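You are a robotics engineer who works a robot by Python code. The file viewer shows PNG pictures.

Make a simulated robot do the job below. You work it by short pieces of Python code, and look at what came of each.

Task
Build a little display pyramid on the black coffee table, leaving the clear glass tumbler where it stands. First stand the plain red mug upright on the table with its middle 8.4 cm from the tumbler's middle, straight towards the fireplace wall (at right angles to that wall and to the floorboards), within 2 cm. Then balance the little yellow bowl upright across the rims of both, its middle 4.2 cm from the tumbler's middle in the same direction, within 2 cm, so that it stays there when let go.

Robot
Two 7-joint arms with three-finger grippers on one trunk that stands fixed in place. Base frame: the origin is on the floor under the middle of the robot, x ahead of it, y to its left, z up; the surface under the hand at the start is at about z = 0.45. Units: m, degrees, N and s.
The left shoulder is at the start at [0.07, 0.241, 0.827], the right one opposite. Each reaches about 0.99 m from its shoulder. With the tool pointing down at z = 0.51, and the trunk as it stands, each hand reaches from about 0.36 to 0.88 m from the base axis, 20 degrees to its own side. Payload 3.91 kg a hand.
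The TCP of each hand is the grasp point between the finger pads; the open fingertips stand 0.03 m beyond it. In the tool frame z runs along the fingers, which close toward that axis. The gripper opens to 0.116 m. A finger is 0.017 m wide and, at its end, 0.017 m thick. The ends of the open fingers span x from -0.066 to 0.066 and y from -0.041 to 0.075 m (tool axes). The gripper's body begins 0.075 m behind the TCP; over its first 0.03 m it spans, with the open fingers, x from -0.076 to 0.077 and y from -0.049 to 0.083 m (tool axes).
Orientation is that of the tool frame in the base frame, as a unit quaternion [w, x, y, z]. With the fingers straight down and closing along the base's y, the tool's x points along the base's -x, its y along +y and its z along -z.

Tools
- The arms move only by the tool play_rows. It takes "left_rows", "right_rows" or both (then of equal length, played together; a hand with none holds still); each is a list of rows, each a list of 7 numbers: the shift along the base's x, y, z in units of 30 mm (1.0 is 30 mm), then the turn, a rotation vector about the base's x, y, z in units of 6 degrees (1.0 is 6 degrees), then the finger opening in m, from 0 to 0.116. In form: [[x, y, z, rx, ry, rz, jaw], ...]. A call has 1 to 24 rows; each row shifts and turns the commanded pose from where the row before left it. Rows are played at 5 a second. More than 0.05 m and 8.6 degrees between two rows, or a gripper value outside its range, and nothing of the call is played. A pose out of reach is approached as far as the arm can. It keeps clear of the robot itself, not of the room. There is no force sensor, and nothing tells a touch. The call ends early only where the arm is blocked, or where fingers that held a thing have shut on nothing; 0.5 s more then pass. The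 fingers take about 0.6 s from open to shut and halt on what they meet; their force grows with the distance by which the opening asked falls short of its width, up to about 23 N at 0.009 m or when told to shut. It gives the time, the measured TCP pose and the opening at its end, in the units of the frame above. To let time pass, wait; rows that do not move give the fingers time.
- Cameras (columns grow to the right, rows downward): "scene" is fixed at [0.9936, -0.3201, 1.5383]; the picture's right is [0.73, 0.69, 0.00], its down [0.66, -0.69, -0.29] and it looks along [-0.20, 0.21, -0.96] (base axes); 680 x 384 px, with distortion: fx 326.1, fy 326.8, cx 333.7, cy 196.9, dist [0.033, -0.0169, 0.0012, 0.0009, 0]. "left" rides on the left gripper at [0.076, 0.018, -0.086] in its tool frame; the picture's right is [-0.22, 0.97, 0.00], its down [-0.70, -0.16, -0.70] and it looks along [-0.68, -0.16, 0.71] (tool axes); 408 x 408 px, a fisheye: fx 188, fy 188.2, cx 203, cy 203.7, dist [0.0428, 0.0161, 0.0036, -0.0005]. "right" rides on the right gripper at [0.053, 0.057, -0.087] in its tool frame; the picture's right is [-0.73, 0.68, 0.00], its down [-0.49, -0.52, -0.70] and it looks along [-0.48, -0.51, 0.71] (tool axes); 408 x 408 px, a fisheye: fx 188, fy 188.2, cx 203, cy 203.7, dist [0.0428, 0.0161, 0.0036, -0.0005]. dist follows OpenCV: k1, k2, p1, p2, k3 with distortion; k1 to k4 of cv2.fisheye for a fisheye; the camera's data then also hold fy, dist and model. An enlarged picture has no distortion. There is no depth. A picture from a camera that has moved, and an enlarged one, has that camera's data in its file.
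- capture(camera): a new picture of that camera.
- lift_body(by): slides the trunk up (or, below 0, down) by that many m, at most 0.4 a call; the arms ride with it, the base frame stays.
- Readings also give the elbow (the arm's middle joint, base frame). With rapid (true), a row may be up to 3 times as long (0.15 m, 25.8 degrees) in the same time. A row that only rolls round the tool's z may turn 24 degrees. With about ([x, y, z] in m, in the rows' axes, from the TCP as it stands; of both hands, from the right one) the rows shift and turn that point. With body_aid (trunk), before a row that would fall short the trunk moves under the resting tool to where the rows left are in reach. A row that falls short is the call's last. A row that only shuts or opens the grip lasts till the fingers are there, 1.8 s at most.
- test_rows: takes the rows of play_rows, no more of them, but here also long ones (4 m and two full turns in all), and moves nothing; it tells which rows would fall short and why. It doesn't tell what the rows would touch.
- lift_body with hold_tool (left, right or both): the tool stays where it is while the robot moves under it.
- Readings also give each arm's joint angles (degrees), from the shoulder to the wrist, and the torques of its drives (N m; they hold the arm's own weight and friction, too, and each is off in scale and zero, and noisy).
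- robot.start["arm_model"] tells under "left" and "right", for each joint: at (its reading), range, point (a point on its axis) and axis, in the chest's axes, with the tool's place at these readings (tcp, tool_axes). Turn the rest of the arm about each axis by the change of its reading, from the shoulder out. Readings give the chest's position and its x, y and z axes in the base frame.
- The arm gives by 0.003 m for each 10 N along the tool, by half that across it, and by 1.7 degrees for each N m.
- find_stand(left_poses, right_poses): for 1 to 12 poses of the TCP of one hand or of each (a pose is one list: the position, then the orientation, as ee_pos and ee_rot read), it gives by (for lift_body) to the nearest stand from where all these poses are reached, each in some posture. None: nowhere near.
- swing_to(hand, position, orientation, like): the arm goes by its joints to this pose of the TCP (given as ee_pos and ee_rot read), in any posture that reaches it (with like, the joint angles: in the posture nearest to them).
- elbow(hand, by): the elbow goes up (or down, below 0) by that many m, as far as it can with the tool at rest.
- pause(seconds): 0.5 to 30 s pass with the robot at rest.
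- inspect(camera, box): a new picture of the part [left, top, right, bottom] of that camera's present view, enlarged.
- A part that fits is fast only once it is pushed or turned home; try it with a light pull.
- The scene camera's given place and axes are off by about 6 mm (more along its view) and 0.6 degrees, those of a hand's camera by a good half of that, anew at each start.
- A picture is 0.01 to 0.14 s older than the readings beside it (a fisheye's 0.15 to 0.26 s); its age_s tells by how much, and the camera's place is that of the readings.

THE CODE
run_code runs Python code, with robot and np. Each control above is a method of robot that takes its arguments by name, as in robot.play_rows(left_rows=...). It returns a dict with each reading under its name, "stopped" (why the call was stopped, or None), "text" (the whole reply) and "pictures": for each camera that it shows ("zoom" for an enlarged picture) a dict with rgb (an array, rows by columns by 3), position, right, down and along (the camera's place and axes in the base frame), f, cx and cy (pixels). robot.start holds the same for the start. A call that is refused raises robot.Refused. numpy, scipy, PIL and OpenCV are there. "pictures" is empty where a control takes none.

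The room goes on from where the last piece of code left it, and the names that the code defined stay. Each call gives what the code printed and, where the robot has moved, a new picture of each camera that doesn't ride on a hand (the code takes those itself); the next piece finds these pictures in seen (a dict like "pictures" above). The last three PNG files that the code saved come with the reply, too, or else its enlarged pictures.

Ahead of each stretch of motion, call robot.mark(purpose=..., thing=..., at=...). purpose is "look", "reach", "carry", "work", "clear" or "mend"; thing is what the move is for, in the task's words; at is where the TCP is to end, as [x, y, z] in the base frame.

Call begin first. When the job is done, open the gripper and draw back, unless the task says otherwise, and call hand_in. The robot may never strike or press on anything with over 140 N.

Request:
begin()

```text
The code runs in /workdir/runs/start0.
t: 0.0
left_ee_pos: [0.6354, 0.2576, 0.7912]
left_ee_rot: [-0.001, 0.0, 1.0, 0.001]
left_finger_gap: 0.1162
left_joint angles: [154.0, 3.0, 0.6, 87.6, 18.9, -78.3, 22.7]
left_joint torques: [33.94, 1.43, 0.83, -8.62, 0.47, 0.03, -0.01]
left_elbow: [0.2611, 0.2607, 1.1472]
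right_ee_pos: [0.5716, -0.2493, 0.7487]
right_ee_rot: [0.0, 0.001, 1.0, 0.0]
right_finger_gap: 0.116
right_joint angles: [160.5, 2.9, 1.1, 104.0, 14.3, -66.2, 20.2]
right_joint torques: [17.27, 1.03, 0.4, -9.51, 0.08, 0.06, -0.2]
right_elbow: [0.2239, -0.2586, 1.164]
trunk travel left (down, up): [-0.364, 0.476]
chest position: [0.0029, -0.0003, 0.8257]
chest axes: [[1.0, -0.0002, -0.0039], [0.0002, 1.0, 0.0], [0.0039, 0.0, 1.0]]
at 0 s; pictures: scene
```

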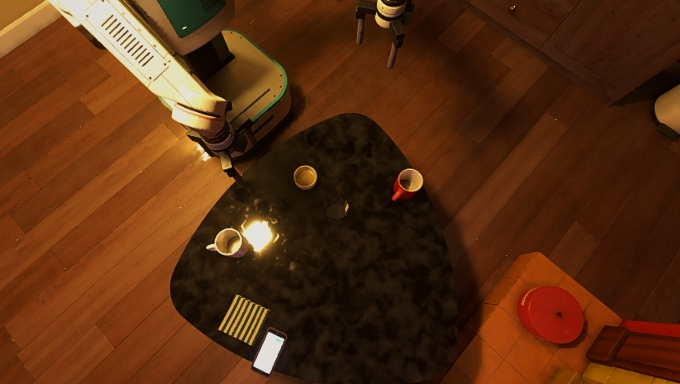

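```python
from PIL import Image
import cv2, json
print(robot.start.keys())
print(robot.start['arm_model'])
p=robot.start['pictures']['scene']
print({k:v for k,v in p.items() if k!='rgb'})
def save(p,name,s=1,gamma=1):
    a=p['rgb'] if isinstance(p,dict) else p
    if gamma!=1: a=(255*(a/255.)**gamma).astype(np.uint8)
    im=Image.fromarray(a); 
    if s!=1: im=im.resize((int(im.width*s),int(im.height*s)),Image.LANCZOS)
    im.save(name)
z1=robot.inspect(camera='scene',box=[280,140,440,240])['pictures']['zoom']
print({k:v for k,v in z1.items() if k!='rgb'}, z1['rgb'].shape)
save(z1,'z1.png',gamma=0.7)
L0=robot.capture(camera='left')['pictures']['left']
R0=robot.capture(camera='right')['pictures']['right']
save(L0,'l0.png',2,0.7);save(R0,'r0.png',2,0.7)
print({k:v for k,v in L0.items() if k!='rgb'})
```

```text
dict_keys(['stopped', 'text', 't', 'left_ee_pos', 'left_ee_rot', 'left_finger_gap', 'left_joint angles', 'left_joint torques', 'left_elbow', 'right_ee_pos', 'right_ee_rot', 'right_finger_gap', 'right_joint angles', 'right_joint torques', 'right_elbow', 'trunk travel left (down, up)', 'chest position', 'chest axes', 'pictures', 'arm_model'])
{'left': {'at': [154.0, 2.97, 0.63, 87.59, 18.93, -78.29, 22.7], 'range': [[-66.0, 170.0], [-23.0, 147.0], [-147.0, 147.0], [2.0, 144.0], [-164.0, 164.0], [-164.0, 164.0], [-172.0, 172.0]], 'point': [[0.0668, 0.1651, 0.0006], [0.0668, 0.241, 0.0006], [0.115, 0.2467, 0.1005], [0.2568, 0.2598, 0.3194], [0.3842, 0.2604, 0.2998], [0.6277, 0.258, 0.1948], [0.628, 0.2581, 0.1398]], 'axis': [[0.0, -1.0, 0.0], [-0.9005, 0.0, 0.4348], [-0.4343, -0.0518, -0.8993], [-0.0126, 0.9986, -0.0515], [-0.9182, 0.0088, 0.3961], [-0.3377, -0.7988, 0.4978], [-0.0068, -0.0001, 1.0]], 'slides': [False, False, False, False, False, False, False], 'tcp':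 [0.6292, 0.2581, -0.0302], 'tool_axes': [[-1.0, 0.0002, -0.0068], [0.0002, 1.0, 0.0001], [0.0068, 0.0001, -1.0]]}, 'right': {'at': [160.49, 2.89, 1.09, 103.97, 14.3, -66.18, 20.19], 'range': [[-66.0, 170.0], [-23.0, 147.0], [-147.0, 147.0], [2.0, 144.0], [-164.0, 164.0], [-164.0, 164.0], [-172.0, 172.0]], 'point': [[0.0668, -0.1651, 0.0006], [0.0668, -0.241, 0.0006], [0.1034, -0.2466, 0.1053], [0.2196, -0.2591, 0.3388], [0.3418, -0.2567, 0.2977], [0.5635, -0.2485, 0.1527], [0.5639, -0.2486, 0.0977]], 'axis': [[0.0, -1.0, 0.0], [0.9439, 0.0, -0.3302], [0.3298, -0.0505, 0.9427], [-0.0014, 0.9985, 0.0539], [0.8365, 0.0307, -0.5471], [0.3023, -0.813, -0.4976], [0.0071, -0.0006, -1.0]], 'slides': [False, False, False, False, False, False, False], 'tcp': [0.5651, -0.2487, -0.0723], 'tool_axes': [[-1.0, 0.0, -0.0071], [0.0, 1.0, -0.0006], [0.0071, -0.0006, -1.0]]}}
{'position': array([ 0.9936, -0.3201,  1.5383]), 'right': array([0.7251, 0.6886, 0.    ]), 'down': array([ 0.6591, -0.6941, -0.2896]), 'along': array([-0.1994,  0.21  , -0.9571]), 'f': 326.1, 'cx': 333.7, 'cy': 196.9, 'fy': 326.8, 'dist': array([ 0.033 , -0.0169,  0.0012,  0.0009,  0.    ]), 'model': 'radial', 'age_s': 0.063}
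{'position': array([ 0.9936, -0.3201,  1.5383]), 'right': array([0.7251, 0.6886, 0.    ]), 'down': array([ 0.6591, -0.6941, -0.2896]), 'along': array([-0.1994,  0.21  , -0.9571]), 'f': 1258.8, 'cx': 239.2, 'cy': 219.1, 'age_s': 0.063} (385, 680, 3)
{'position': array([0.5587, 0.2751, 0.8772]), 'right': array([ 2.244e-01,  9.745e-01, -6.000e-04]), 'down': array([ 0.6975, -0.1602,  0.6984]), 'along': array([ 0.6805, -0.1571, -0.7157]), 'f': 188.0, 'cx': 203.0, 'cy': 203.7, 'fy': 188.2, 'dist': array([ 0.0428,  0.0161,  0.0036, -0.0005]), 'model': 'fisheye', 'age_s': 0.212}
at 0 s; pictures: z1.png, l0.png, r0.png
```

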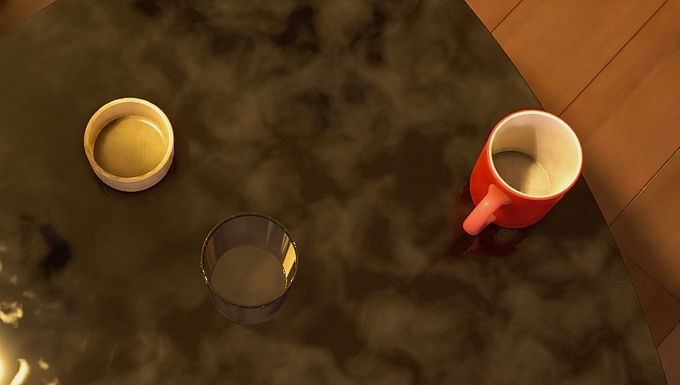

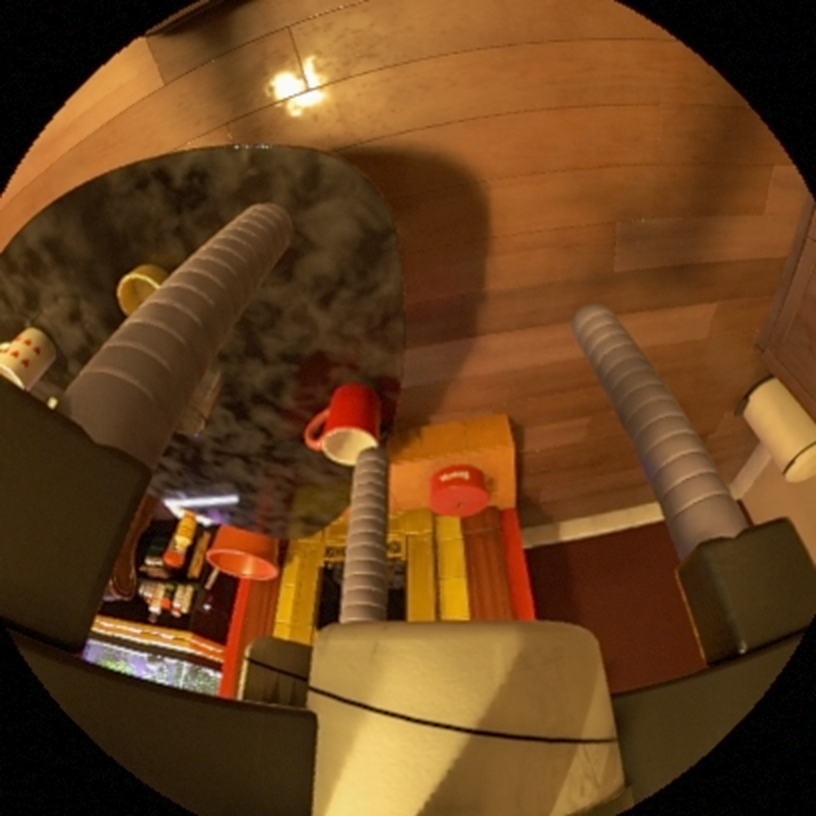

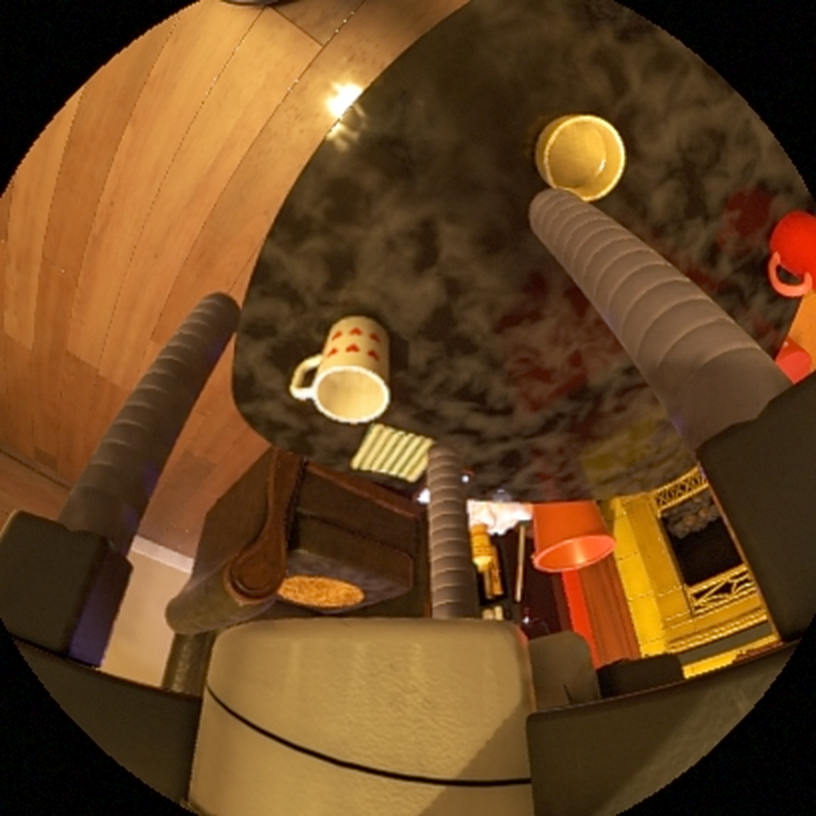

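```python
from scipy.spatial.transform import Rotation as Rot
from scipy.optimize import least_squares
def ray(p,uv):
    uv=np.atleast_2d(np.array(uv,float))
    K=np.array([[p['f'],0,p['cx']],[0,p.get('fy',p['f']),p['cy']],[0,0,1]])
    if p.get('model')=='fisheye': n=cv2.fisheye.undistortPoints(uv[:,None,:],K,np.array(p['dist']))[:,0]
    elif 'dist' in p: n=cv2.undistortPoints(uv[:,None,:],K,np.array(p['dist']))[:,0]
    else: n=(uv-K[:2,2])/[K[0,0],K[1,1]]
    d=n[:,:1]*p['right']+n[:,1:]*p['down']+p['along']
    return d/np.linalg.norm(d,axis=1)[:,None]
def onz(p,uv,z):
    d=ray(p,uv); return p['position']+d*((z-p['position'][2])/d[:,2])[:,None]
def proj(p,X):
    X=np.atleast_2d(X)-p['position']
    c=np.stack([X@p['right'],X@p['down'],X@p['along']],1)
    K=np.array([[p['f'],0,p['cx']],[0,p.get('fy',p['f']),p['cy']],[0,0,1]])
    if p.get('model')=='fisheye':
        r=np.hypot(c[:,0],c[:,1]); th=np.arctan2(r,c[:,2]); k=p['dist']
        td=th*(1+k[0]*th**2+k[1]*th**4+k[2]*th**6+k[3]*th**8)
        return c[:,:2]/np.maximum(r,1e-9)[:,None]*td[:,None]*[K[0,0],K[1,1]]+K[:2,2]
    if 'dist' in p: return cv2.projectPoints(c,np.zeros(3),np.zeros(3),K,np.array(p['dist']))[0][:,0]
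    return c[:,:2]/c[:,2:]*[K[0,0],K[1,1]]+K[:2,2]
S0=robot.start['pictures']['scene']
zm=robot.inspect(camera='scene',box=[375,160,440,210])['pictures']['zoom']
zt=robot.inspect(camera='scene',box=[305,185,370,235])['pictures']['zoom']
zb=robot.inspect(camera='scene',box=[275,153,340,203])['pictures']['zoom']
for z,n in((zm,'zm'),(zt,'zt'),(zb,'zb')):
    save(z,n+'.png',2,0.7); print(z['f'],z['cx'],z['cy'],z['rgb'].shape)
```

```text
2519.7 -228.6 284.2 (385, 680, 3)
2515.6 310.5 91.6 (385, 680, 3)
2515.6 541.8 338.1 (385, 680, 3)
at 0 s; pictures: zm.png, zt.png, zb.png
```

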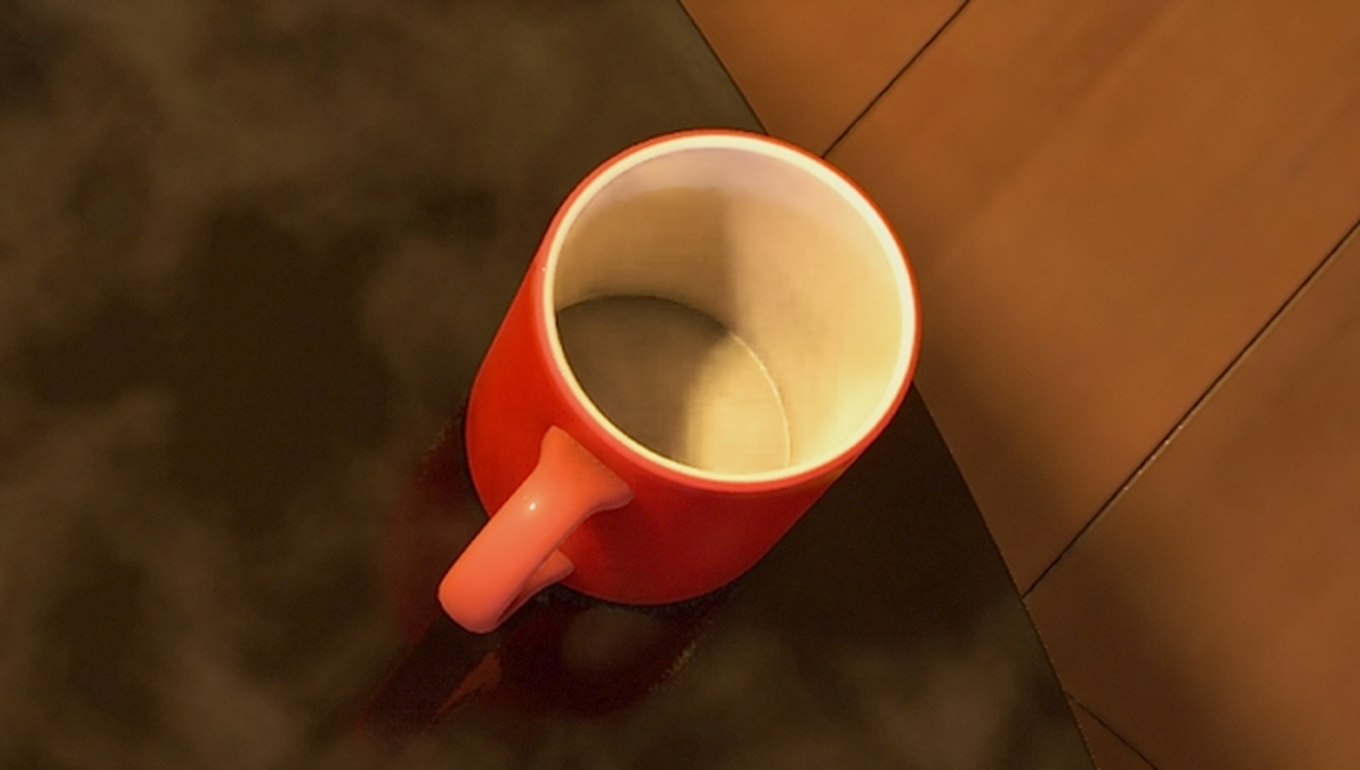

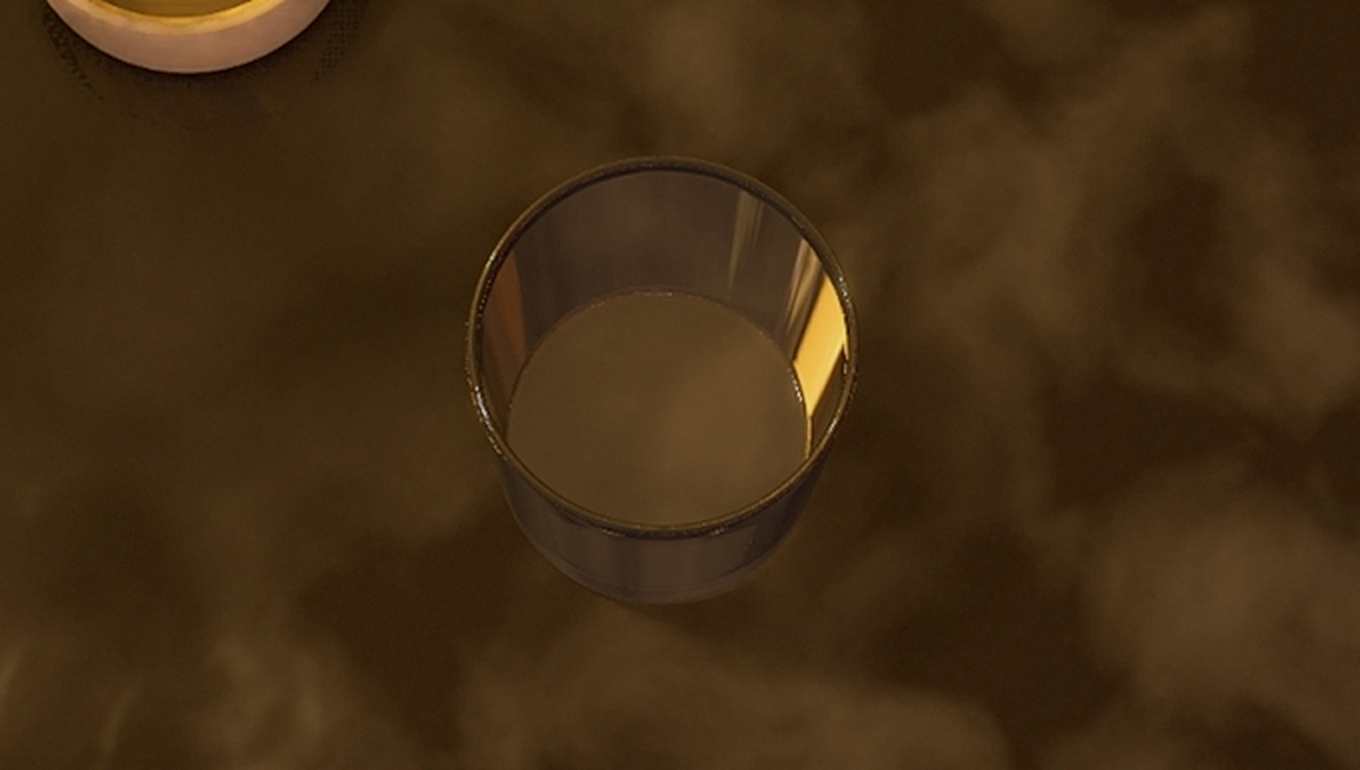

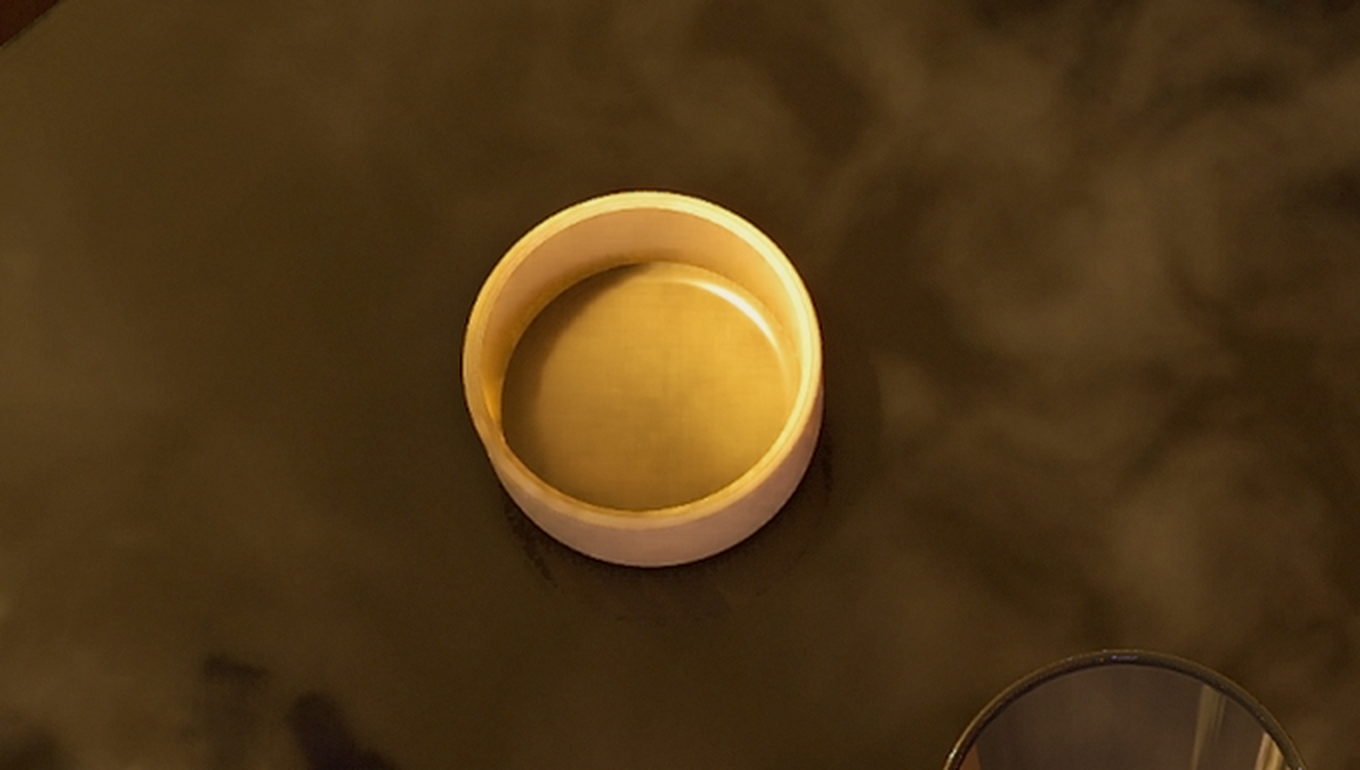

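```python
lm=robot.inspect(camera='left',box=[140,180,205,245])['pictures']['zoom']
rb=robot.inspect(camera='right',box=[255,45,325,115])['pictures']['zoom']
lt=robot.inspect(camera='left',box=[45,120,150,225])['pictures']['zoom']
for z,n in((lm,'lm'),(rb,'rb'),(lt,'lt')):
    save(z,n+'.png',2,0.7); print({k:v for k,v in z.items() if k!='rgb'},z['rgb'].shape)
```

```text
{'position': array([0.5587, 0.2751, 0.8772]), 'right': array([ 2.244e-01,  9.745e-01, -6.000e-04]), 'down': array([ 0.6975, -0.1602,  0.6984]), 'along': array([ 0.6805, -0.1571, -0.7157]), 'f': 1125.9, 'cx': 395.5, 'cy': 147.8, 'age_s': 0.212} (408, 408, 3)
{'position': array([ 0.5184, -0.19  ,  0.8349]), 'right': array([ 0.7329,  0.6803, -0.0022]), 'down': array([ 0.4872, -0.5226,  0.6998]), 'along': array([ 0.4749, -0.5139, -0.7144]), 'f': 563.9, 'cx': -150.5, 'cy': 698.5, 'age_s': 0.226} (408, 408, 3)
{'position': array([0.5587, 0.2751, 0.8772]), 'right': array([ 2.244e-01,  9.745e-01, -6.000e-04]), 'down': array([ 0.6975, -0.1602,  0.6984]), 'along': array([ 0.6805, -0.1571, -0.7157]), 'f': 485.1, 'cx': 548.2, 'cy': 314.4, 'age_s': 0.212} (408, 408, 3)
at 0 s; pictures: lm.png, rb.png, lt.png
```

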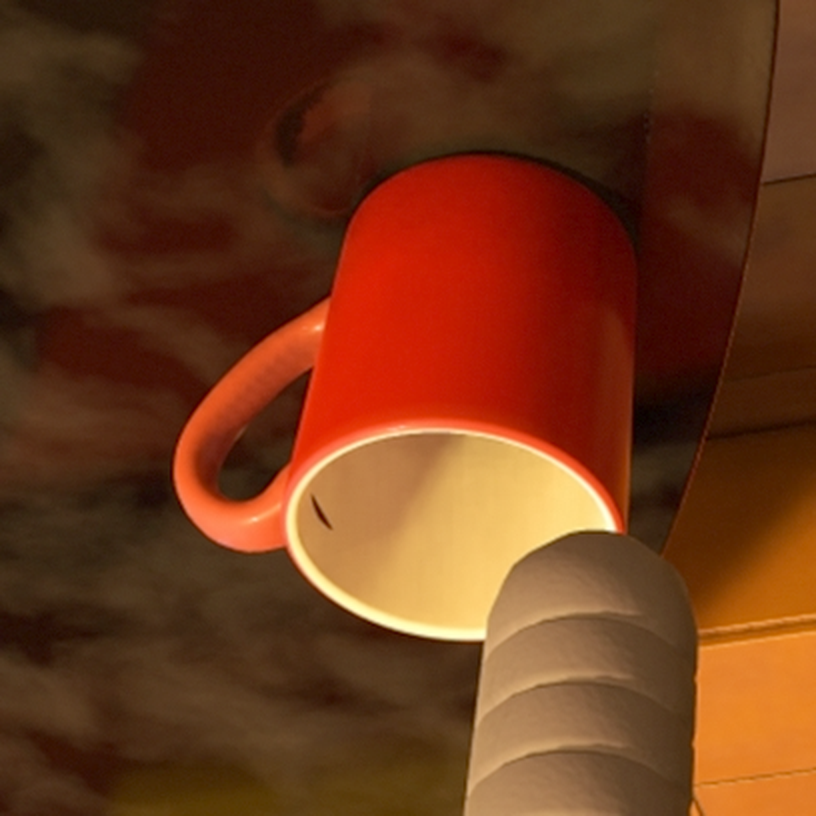

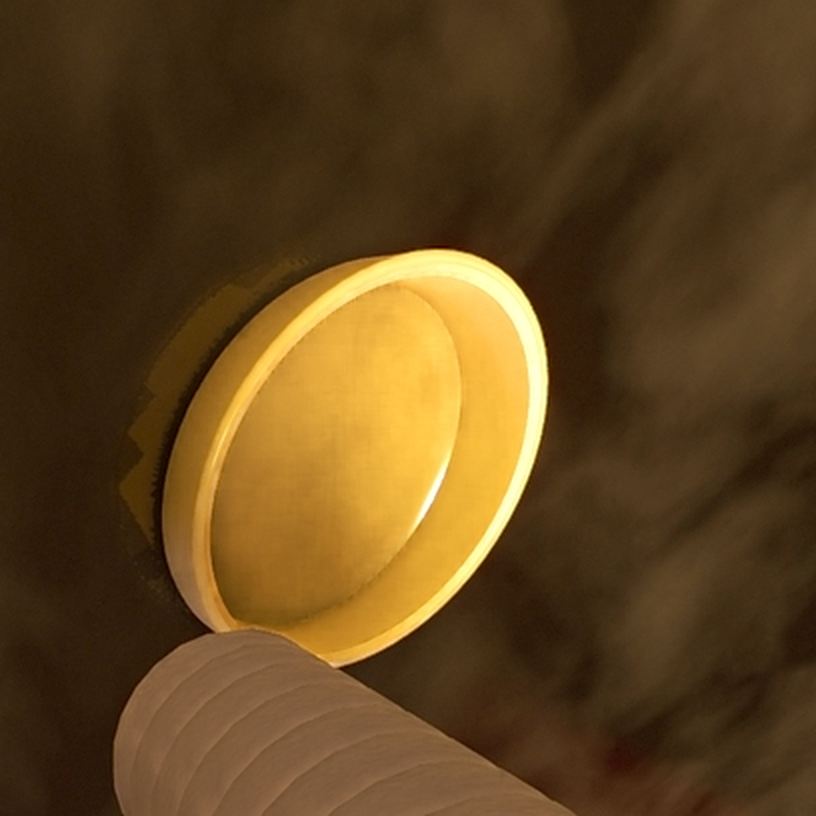

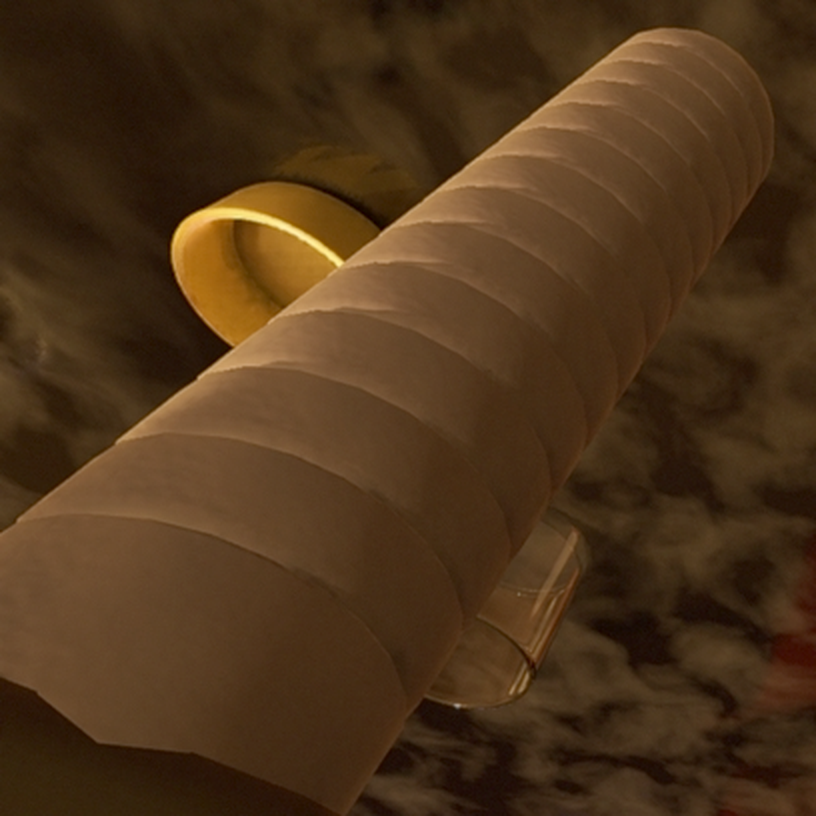

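```python
def h(P,s=2): return (np.array(P,float)+0.5)/s-0.5
def fitc(obs,x0,zfix=None):
    def res(x):
        z=x[2] if zfix is None else zfix
        r=[np.linalg.norm(onz(p,uv,z)[:,:2]-x[:2],axis=1)-x[3] for p,uv in obs]
        return np.concatenate(r+[[0 if zfix is None else x[2]-zfix]])
    s=least_squares(res,x0); return np.round(s.x,4),round(float(np.std(s.fun))*1000,2)
mr_s=h([(715,135),(914,315),(742,482),(545,295),(600,174),(850,185),(868,432),(597,424)])
mr_l=h([(287,522),(440,427),(470,638),(617,528),(340,450),(560,464),(340,598)])
print('mug rim',fitc([(zm,mr_s),(lm,mr_l)],[.9,.1,.55,.04]))
mb_s=h([(467,425),(475,488),(560,585),(640,604),(720,585),(765,555)])
mb_l=h([(350,222),(385,180),(470,153),(540,165),(600,200),(632,245)])
print('mug base',fitc([(zm,mb_s),(lm,mb_l)],[.9,.1,.45,.04]))
br_s=h([(645,191),(821,355),(463,362),(640,529),(520,238),(770,238),(770,472),(520,483)])
br_r=h([(445,249),(548,385),(340,666),(195,540),(500,275),(490,540),(420,625),(300,320),(225,425)])
br_l=h([(171,255),(215,208),(190,305),(232,345),(290,225),(340,260)])
print('bowl rim',fitc([(zb,br_s),(rb,br_r)],[.7,-.1,.5,.04]),fitc([(zb,br_s),(lt,br_l)],[.7,-.1,.5,.04]),fitc([(rb,br_r),(lt,br_l)],[.7,-.1,.5,.04]))
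bb_s=h([(650,567),(560,541),(500,480),(750,533),(810,460)])
bb_r=h([(162,510),(175,435),(220,350),(290,288),(360,259),(178,590)])
print('bowl base',fitc([(zb,bb_s),(rb,bb_r)],[.7,-.1,.5,.04]))
tr_s=h([(660,156),(465,350),(858,350),(660,539),(522,213),(800,213),(800,485),(522,483)])
tb_s=h([(660,604),(580,585),(520,525),(740,585),(795,530)])
for z in (.53,.54,.55): print('t rim',fitc([(zt,tr_s)],[.8,-.1,.5,.04],z))
print('t base',fitc([(zt,tb_s)],[.8,-.1,.5,.04],.45))
tr_l=h([(458,708),(505,703),(535,675),(515,642),(480,617),(428,699)])
print('t rim',fitc([(zt,tr_s),(lt,tr_l)],[.8,-.1,.5,.04]))
for a in ([(825,155),(968,2)],[(1025,595),(1358,224)]):
    P=onz(zm,h(a),0); d=P[1]-P[0]; print(np.degrees(np.arctan2(d[1],d[0])))
# ortho view of floor
xs=np.linspace(2.0,-0.6,1040); ys=np.linspace(1.6,-1.6,1280)
X,Y=np.meshgrid(xs,ys,indexing='ij')
uv=proj(S0,np.stack([X.ravel(),Y.ravel(),0*X.ravel()],1)).reshape(*X.shape,2).astype(np.float32)
save(cv2.remap(S0['rgb'],uv[...,0],uv[...,1],cv2.INTER_CUBIC),'ortho.png',1,0.6)
```

```text
mug rim (array([0.928 , 0.1096, 0.5486, 0.0378]), 1.23)
mug base (array([0.9278, 0.1091, 0.4591, 0.038 ]), 1.25)
bowl rim (array([ 0.6543, -0.1059,  0.4931,  0.0386]), 1.32) (array([ 0.6557, -0.1027,  0.4901,  0.0381]), 3.09) (array([ 0.6589, -0.1054,  0.4856,  0.0382]), 1.79)
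bowl base (array([ 0.6544, -0.1062,  0.4608,  0.0373]), 0.54)
t rim (array([ 0.8137, -0.1186,  0.53  ,  0.0409]), 0.14)
t rim (array([ 0.8155, -0.1206,  0.54  ,  0.0405]), 0.14)
t rim (array([ 0.8173, -0.1226,  0.55  ,  0.0401]), 0.13)
t base (array([ 0.8154, -0.1203,  0.45  ,  0.0353]), 0.16)
t rim (array([ 0.8177, -0.1199,  0.543 ,  0.0415]), 2.04)
90.11024660790206
90.12251025257461
at 0 s; pictures: ortho.png
```

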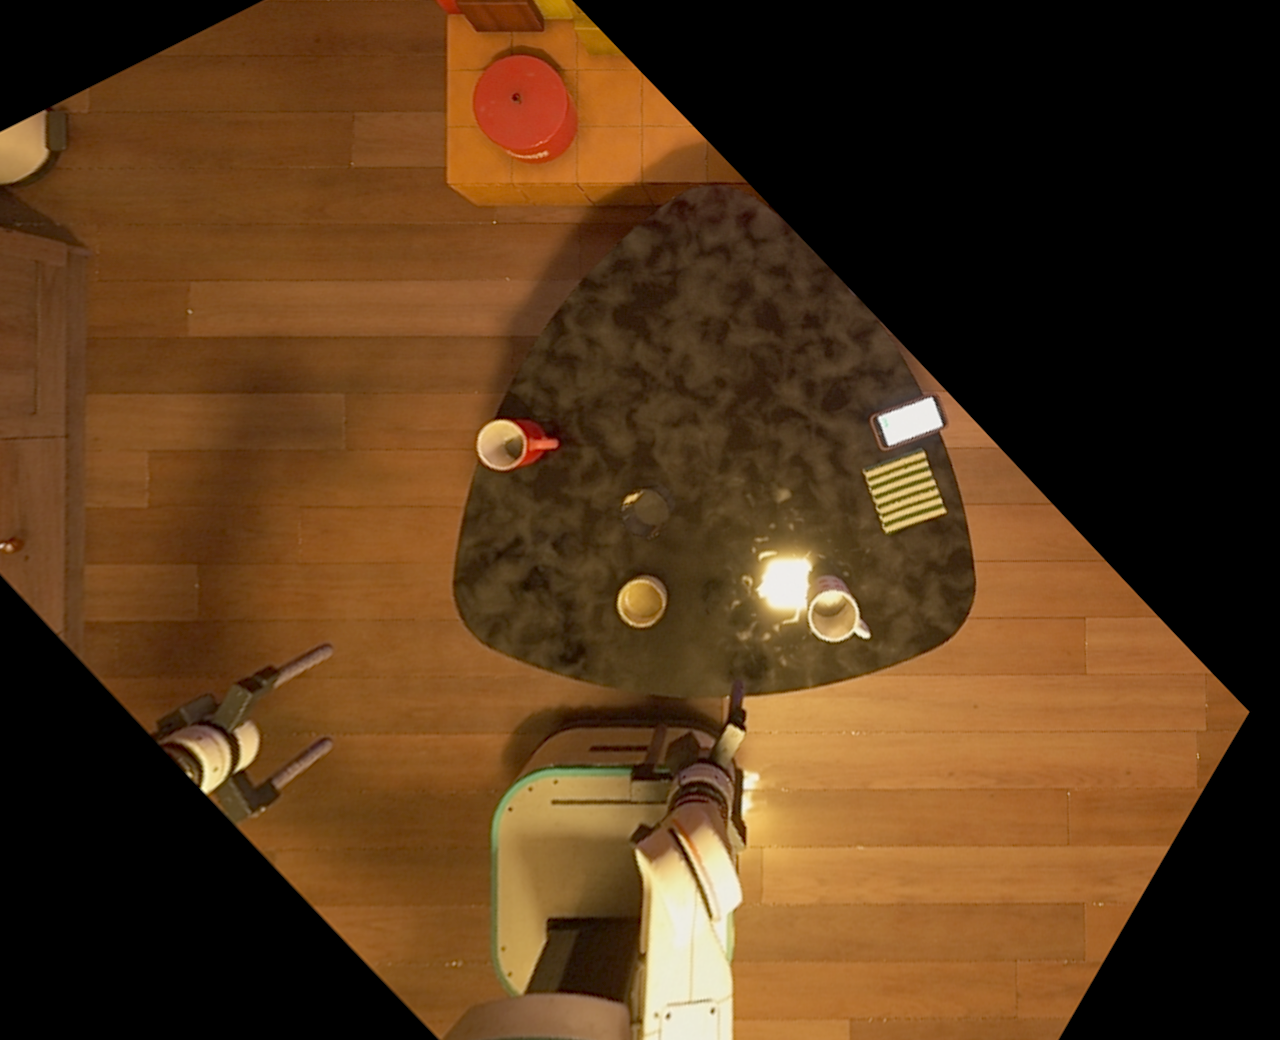

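```python
def q2R(q): return Rot.from_quat([q[1],q[2],q[3],q[0]])
def R2q(R):
    q=R.as_quat(); return [q[3],q[0],q[1],q[2]]
st=robot.start
def fingers(st,hand):
    R=q2R(st[hand+'_ee_rot']); P=np.array(st[hand+'_ee_pos']); r=st[hand+'_finger_gap']/2+0.0085
    return [(P+R.apply([r*np.cos(a),r*np.sin(a),0])) for a in np.radians([90,210,330])],R
def drawf(p,st,hand,s=2,gamma=.7):
    a=(255*(p['rgb']/255.)**gamma).astype(np.uint8); a=cv2.resize(a,None,fx=s,fy=s,interpolation=cv2.INTER_CUBIC)
    F,R=fingers(st,hand); t=np.linspace(0,2*np.pi,40)
    for f in F:
        for z,rr in((0.03,0.0005),(0.0215,.0085),(0,.0085),(-.03,.0085),(-.06,.0085)):
            c=f+R.apply(np.stack([rr*np.cos(t),rr*np.sin(t),z+0*t],1))
            uv=(proj(p,c)+.5)*s-.5
            if np.abs(uv).max()<5000: cv2.polylines(a,[(uv*16).astype(np.int32)],True,(0,255,255),1,cv2.LINE_AA,4)
    return a
save(np.hstack([drawf(L0,st,'left'),drawf(R0,st,'right')]),'a.png')
zl=robot.inspect(camera='scene',box=[340,0,430,75])['pictures']['zoom']
zr=robot.inspect(camera='scene',box=[180,120,270,195])['pictures']['zoom']
save(drawf(zl,st,'left'),'b.png');save(drawf(zr,st,'right'),'c.png')
def ori(al,psi,roll=0):
    # tool z tilted al from down toward azimuth psi; roll 0: single finger (+y) far/top
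    al,psi=np.radians([al,psi])
    z=np.array([np.sin(al)*np.cos(psi),np.sin(al)*np.sin(psi),-np.cos(al)])
    y=np.array([np.cos(al)*np.cos(psi),np.cos(al)*np.sin(psi),np.sin(al)])
    return Rot.from_matrix(np.stack([np.cross(y,z),y,z],1))*Rot.from_euler('z',roll,degrees=True)
for roll in(0,120,-120): print(roll,np.degrees((ori(0,0,roll)*q2R(st['left_ee_rot']).inv()).as_rotvec()))
```

```text
0 [ -0.17999987   0.         -89.99993459]
120 [ 1.09807526e-01 -1.90192214e-01  1.49999870e+02]
-120 [-0.08196147 -0.14196143 29.99997982]
at 0 s; pictures: a.png, b.png, c.png
```

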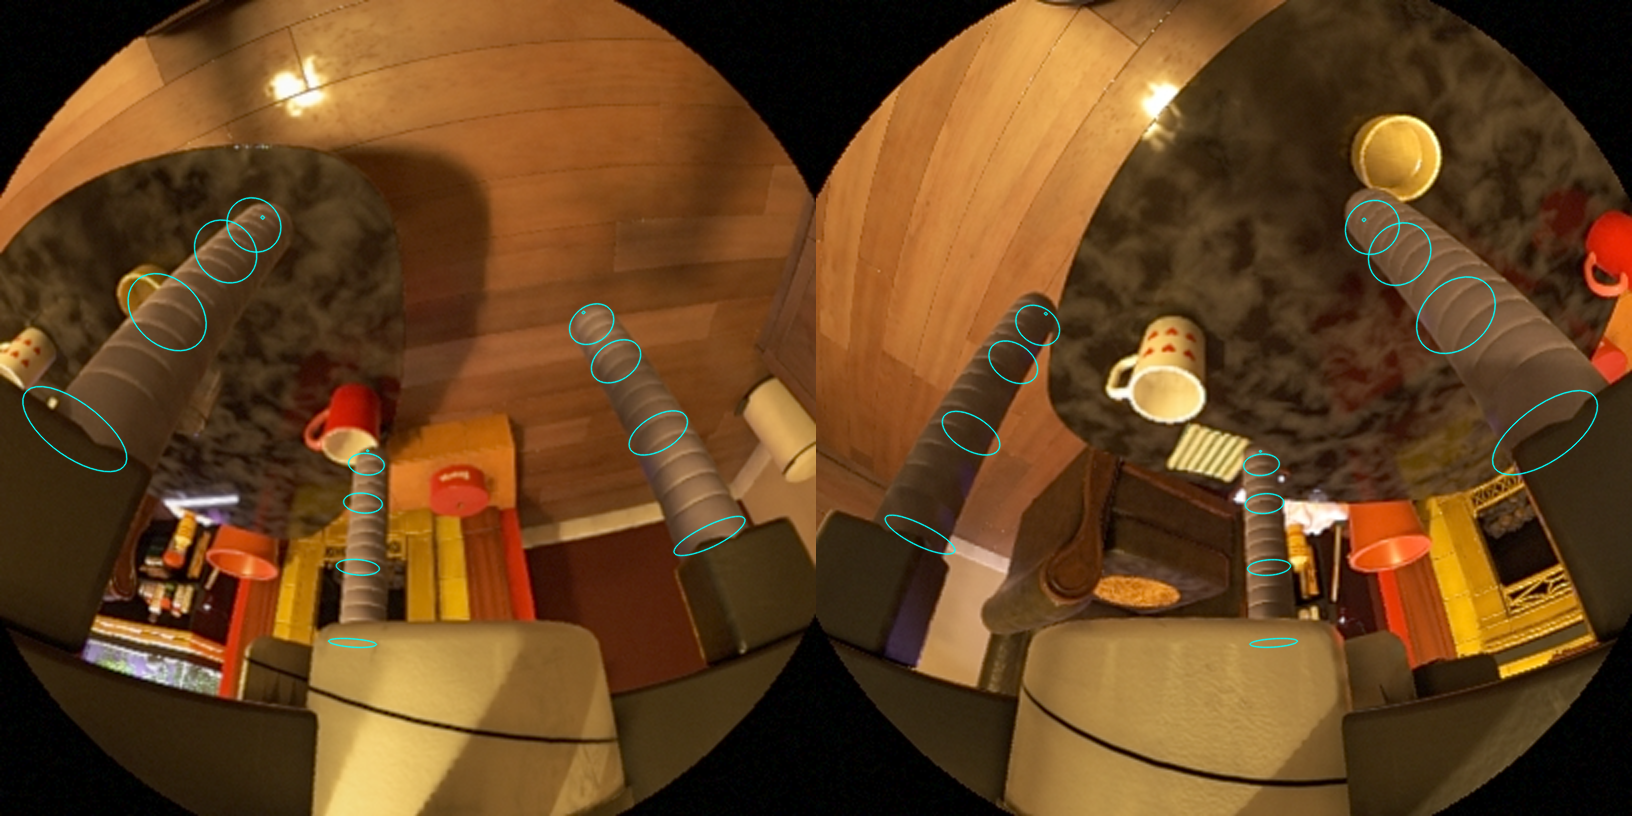

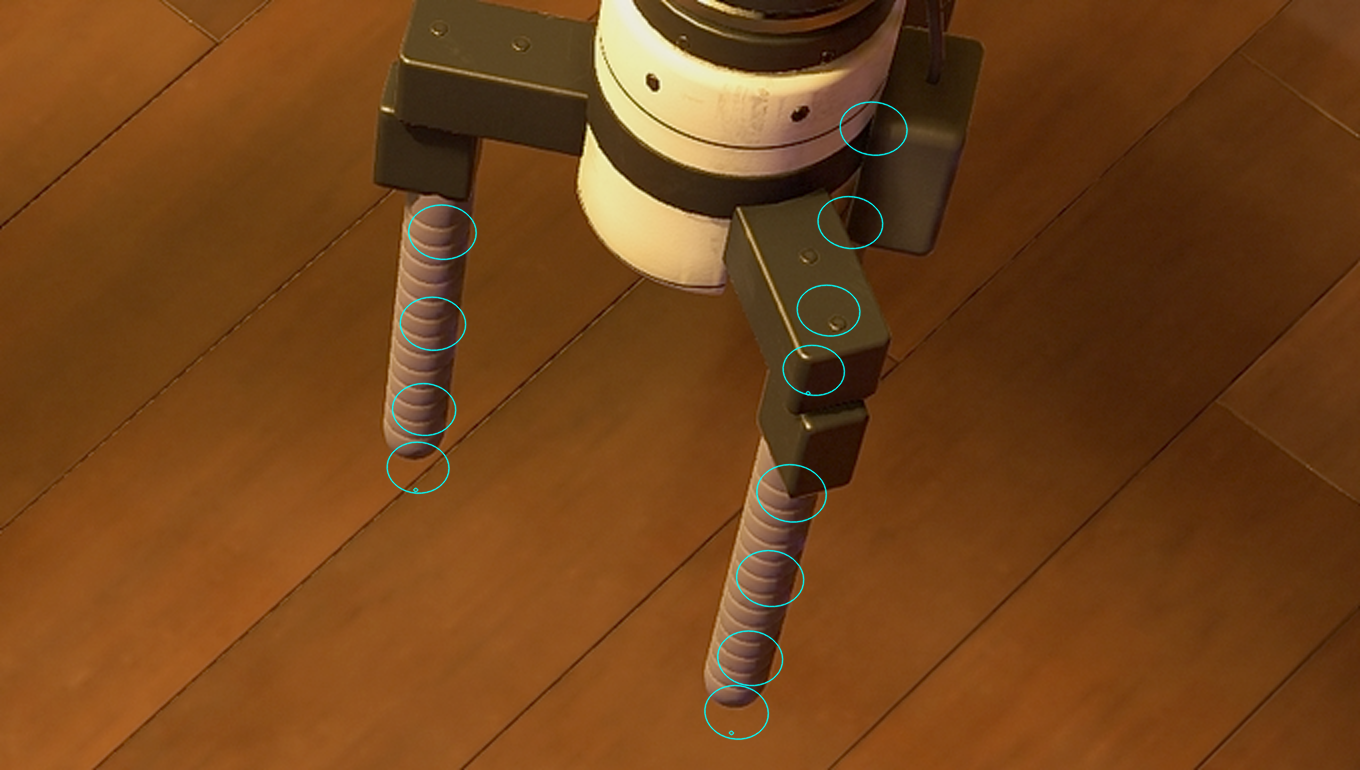

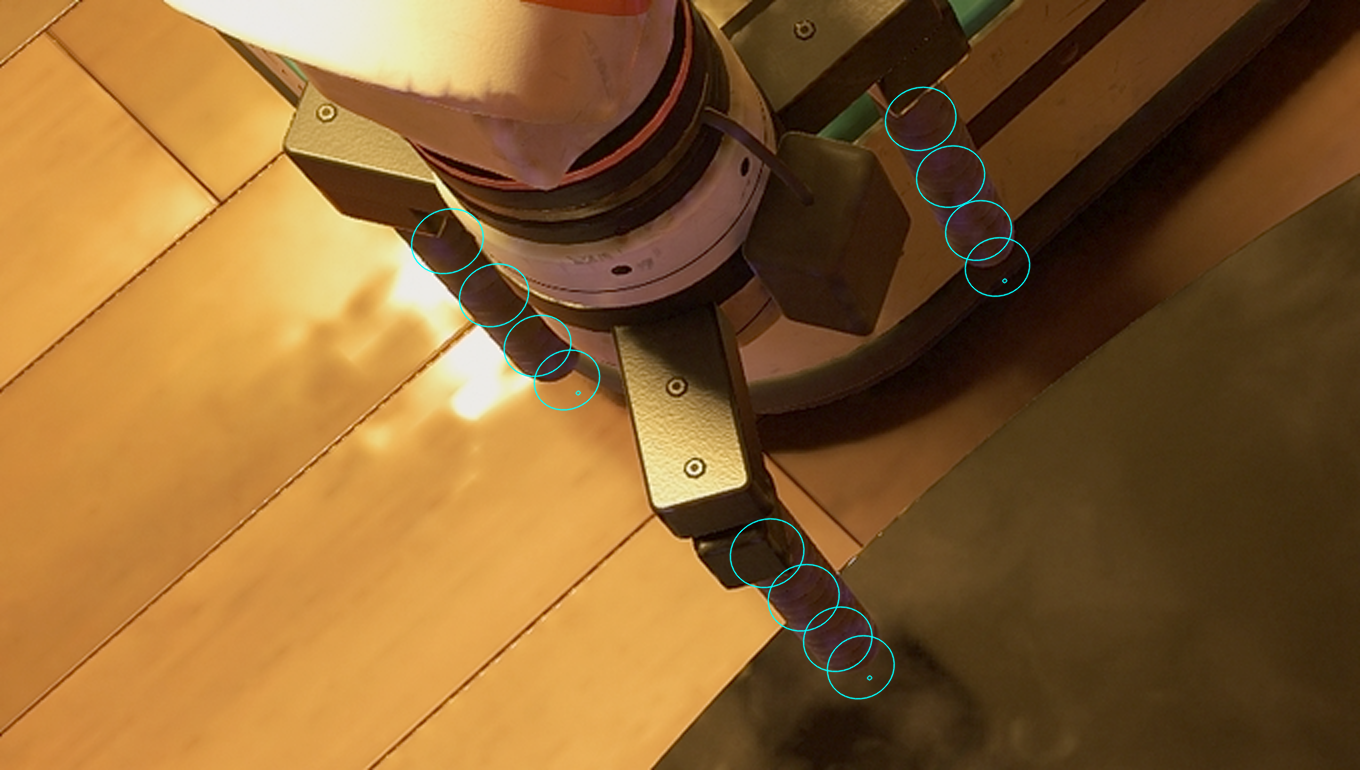

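```python
def insp(c,b): return robot.inspect(camera=c,box=[int(v) for v in b])['pictures']['zoom']
lf90=insp('left',[270,140,390,280]); lf210=insp('left',[135,215,235,315])
rf90=insp('right',[255,85,385,225]); rf330=insp('right',[20,135,140,280]); rf210=insp('right',[175,215,275,315])
def g(p,gm=.7): return (255*(p['rgb']/255.)**gm).astype(np.uint8)
save(np.hstack([g(lf90),g(lf210)]),'a.png',2); save(np.hstack([g(rf90),g(rf330)]),'b.png',2); save(g(rf210),'c.png',2)
```

```text
at 0 s; pictures: a.png, b.png, c.png
```

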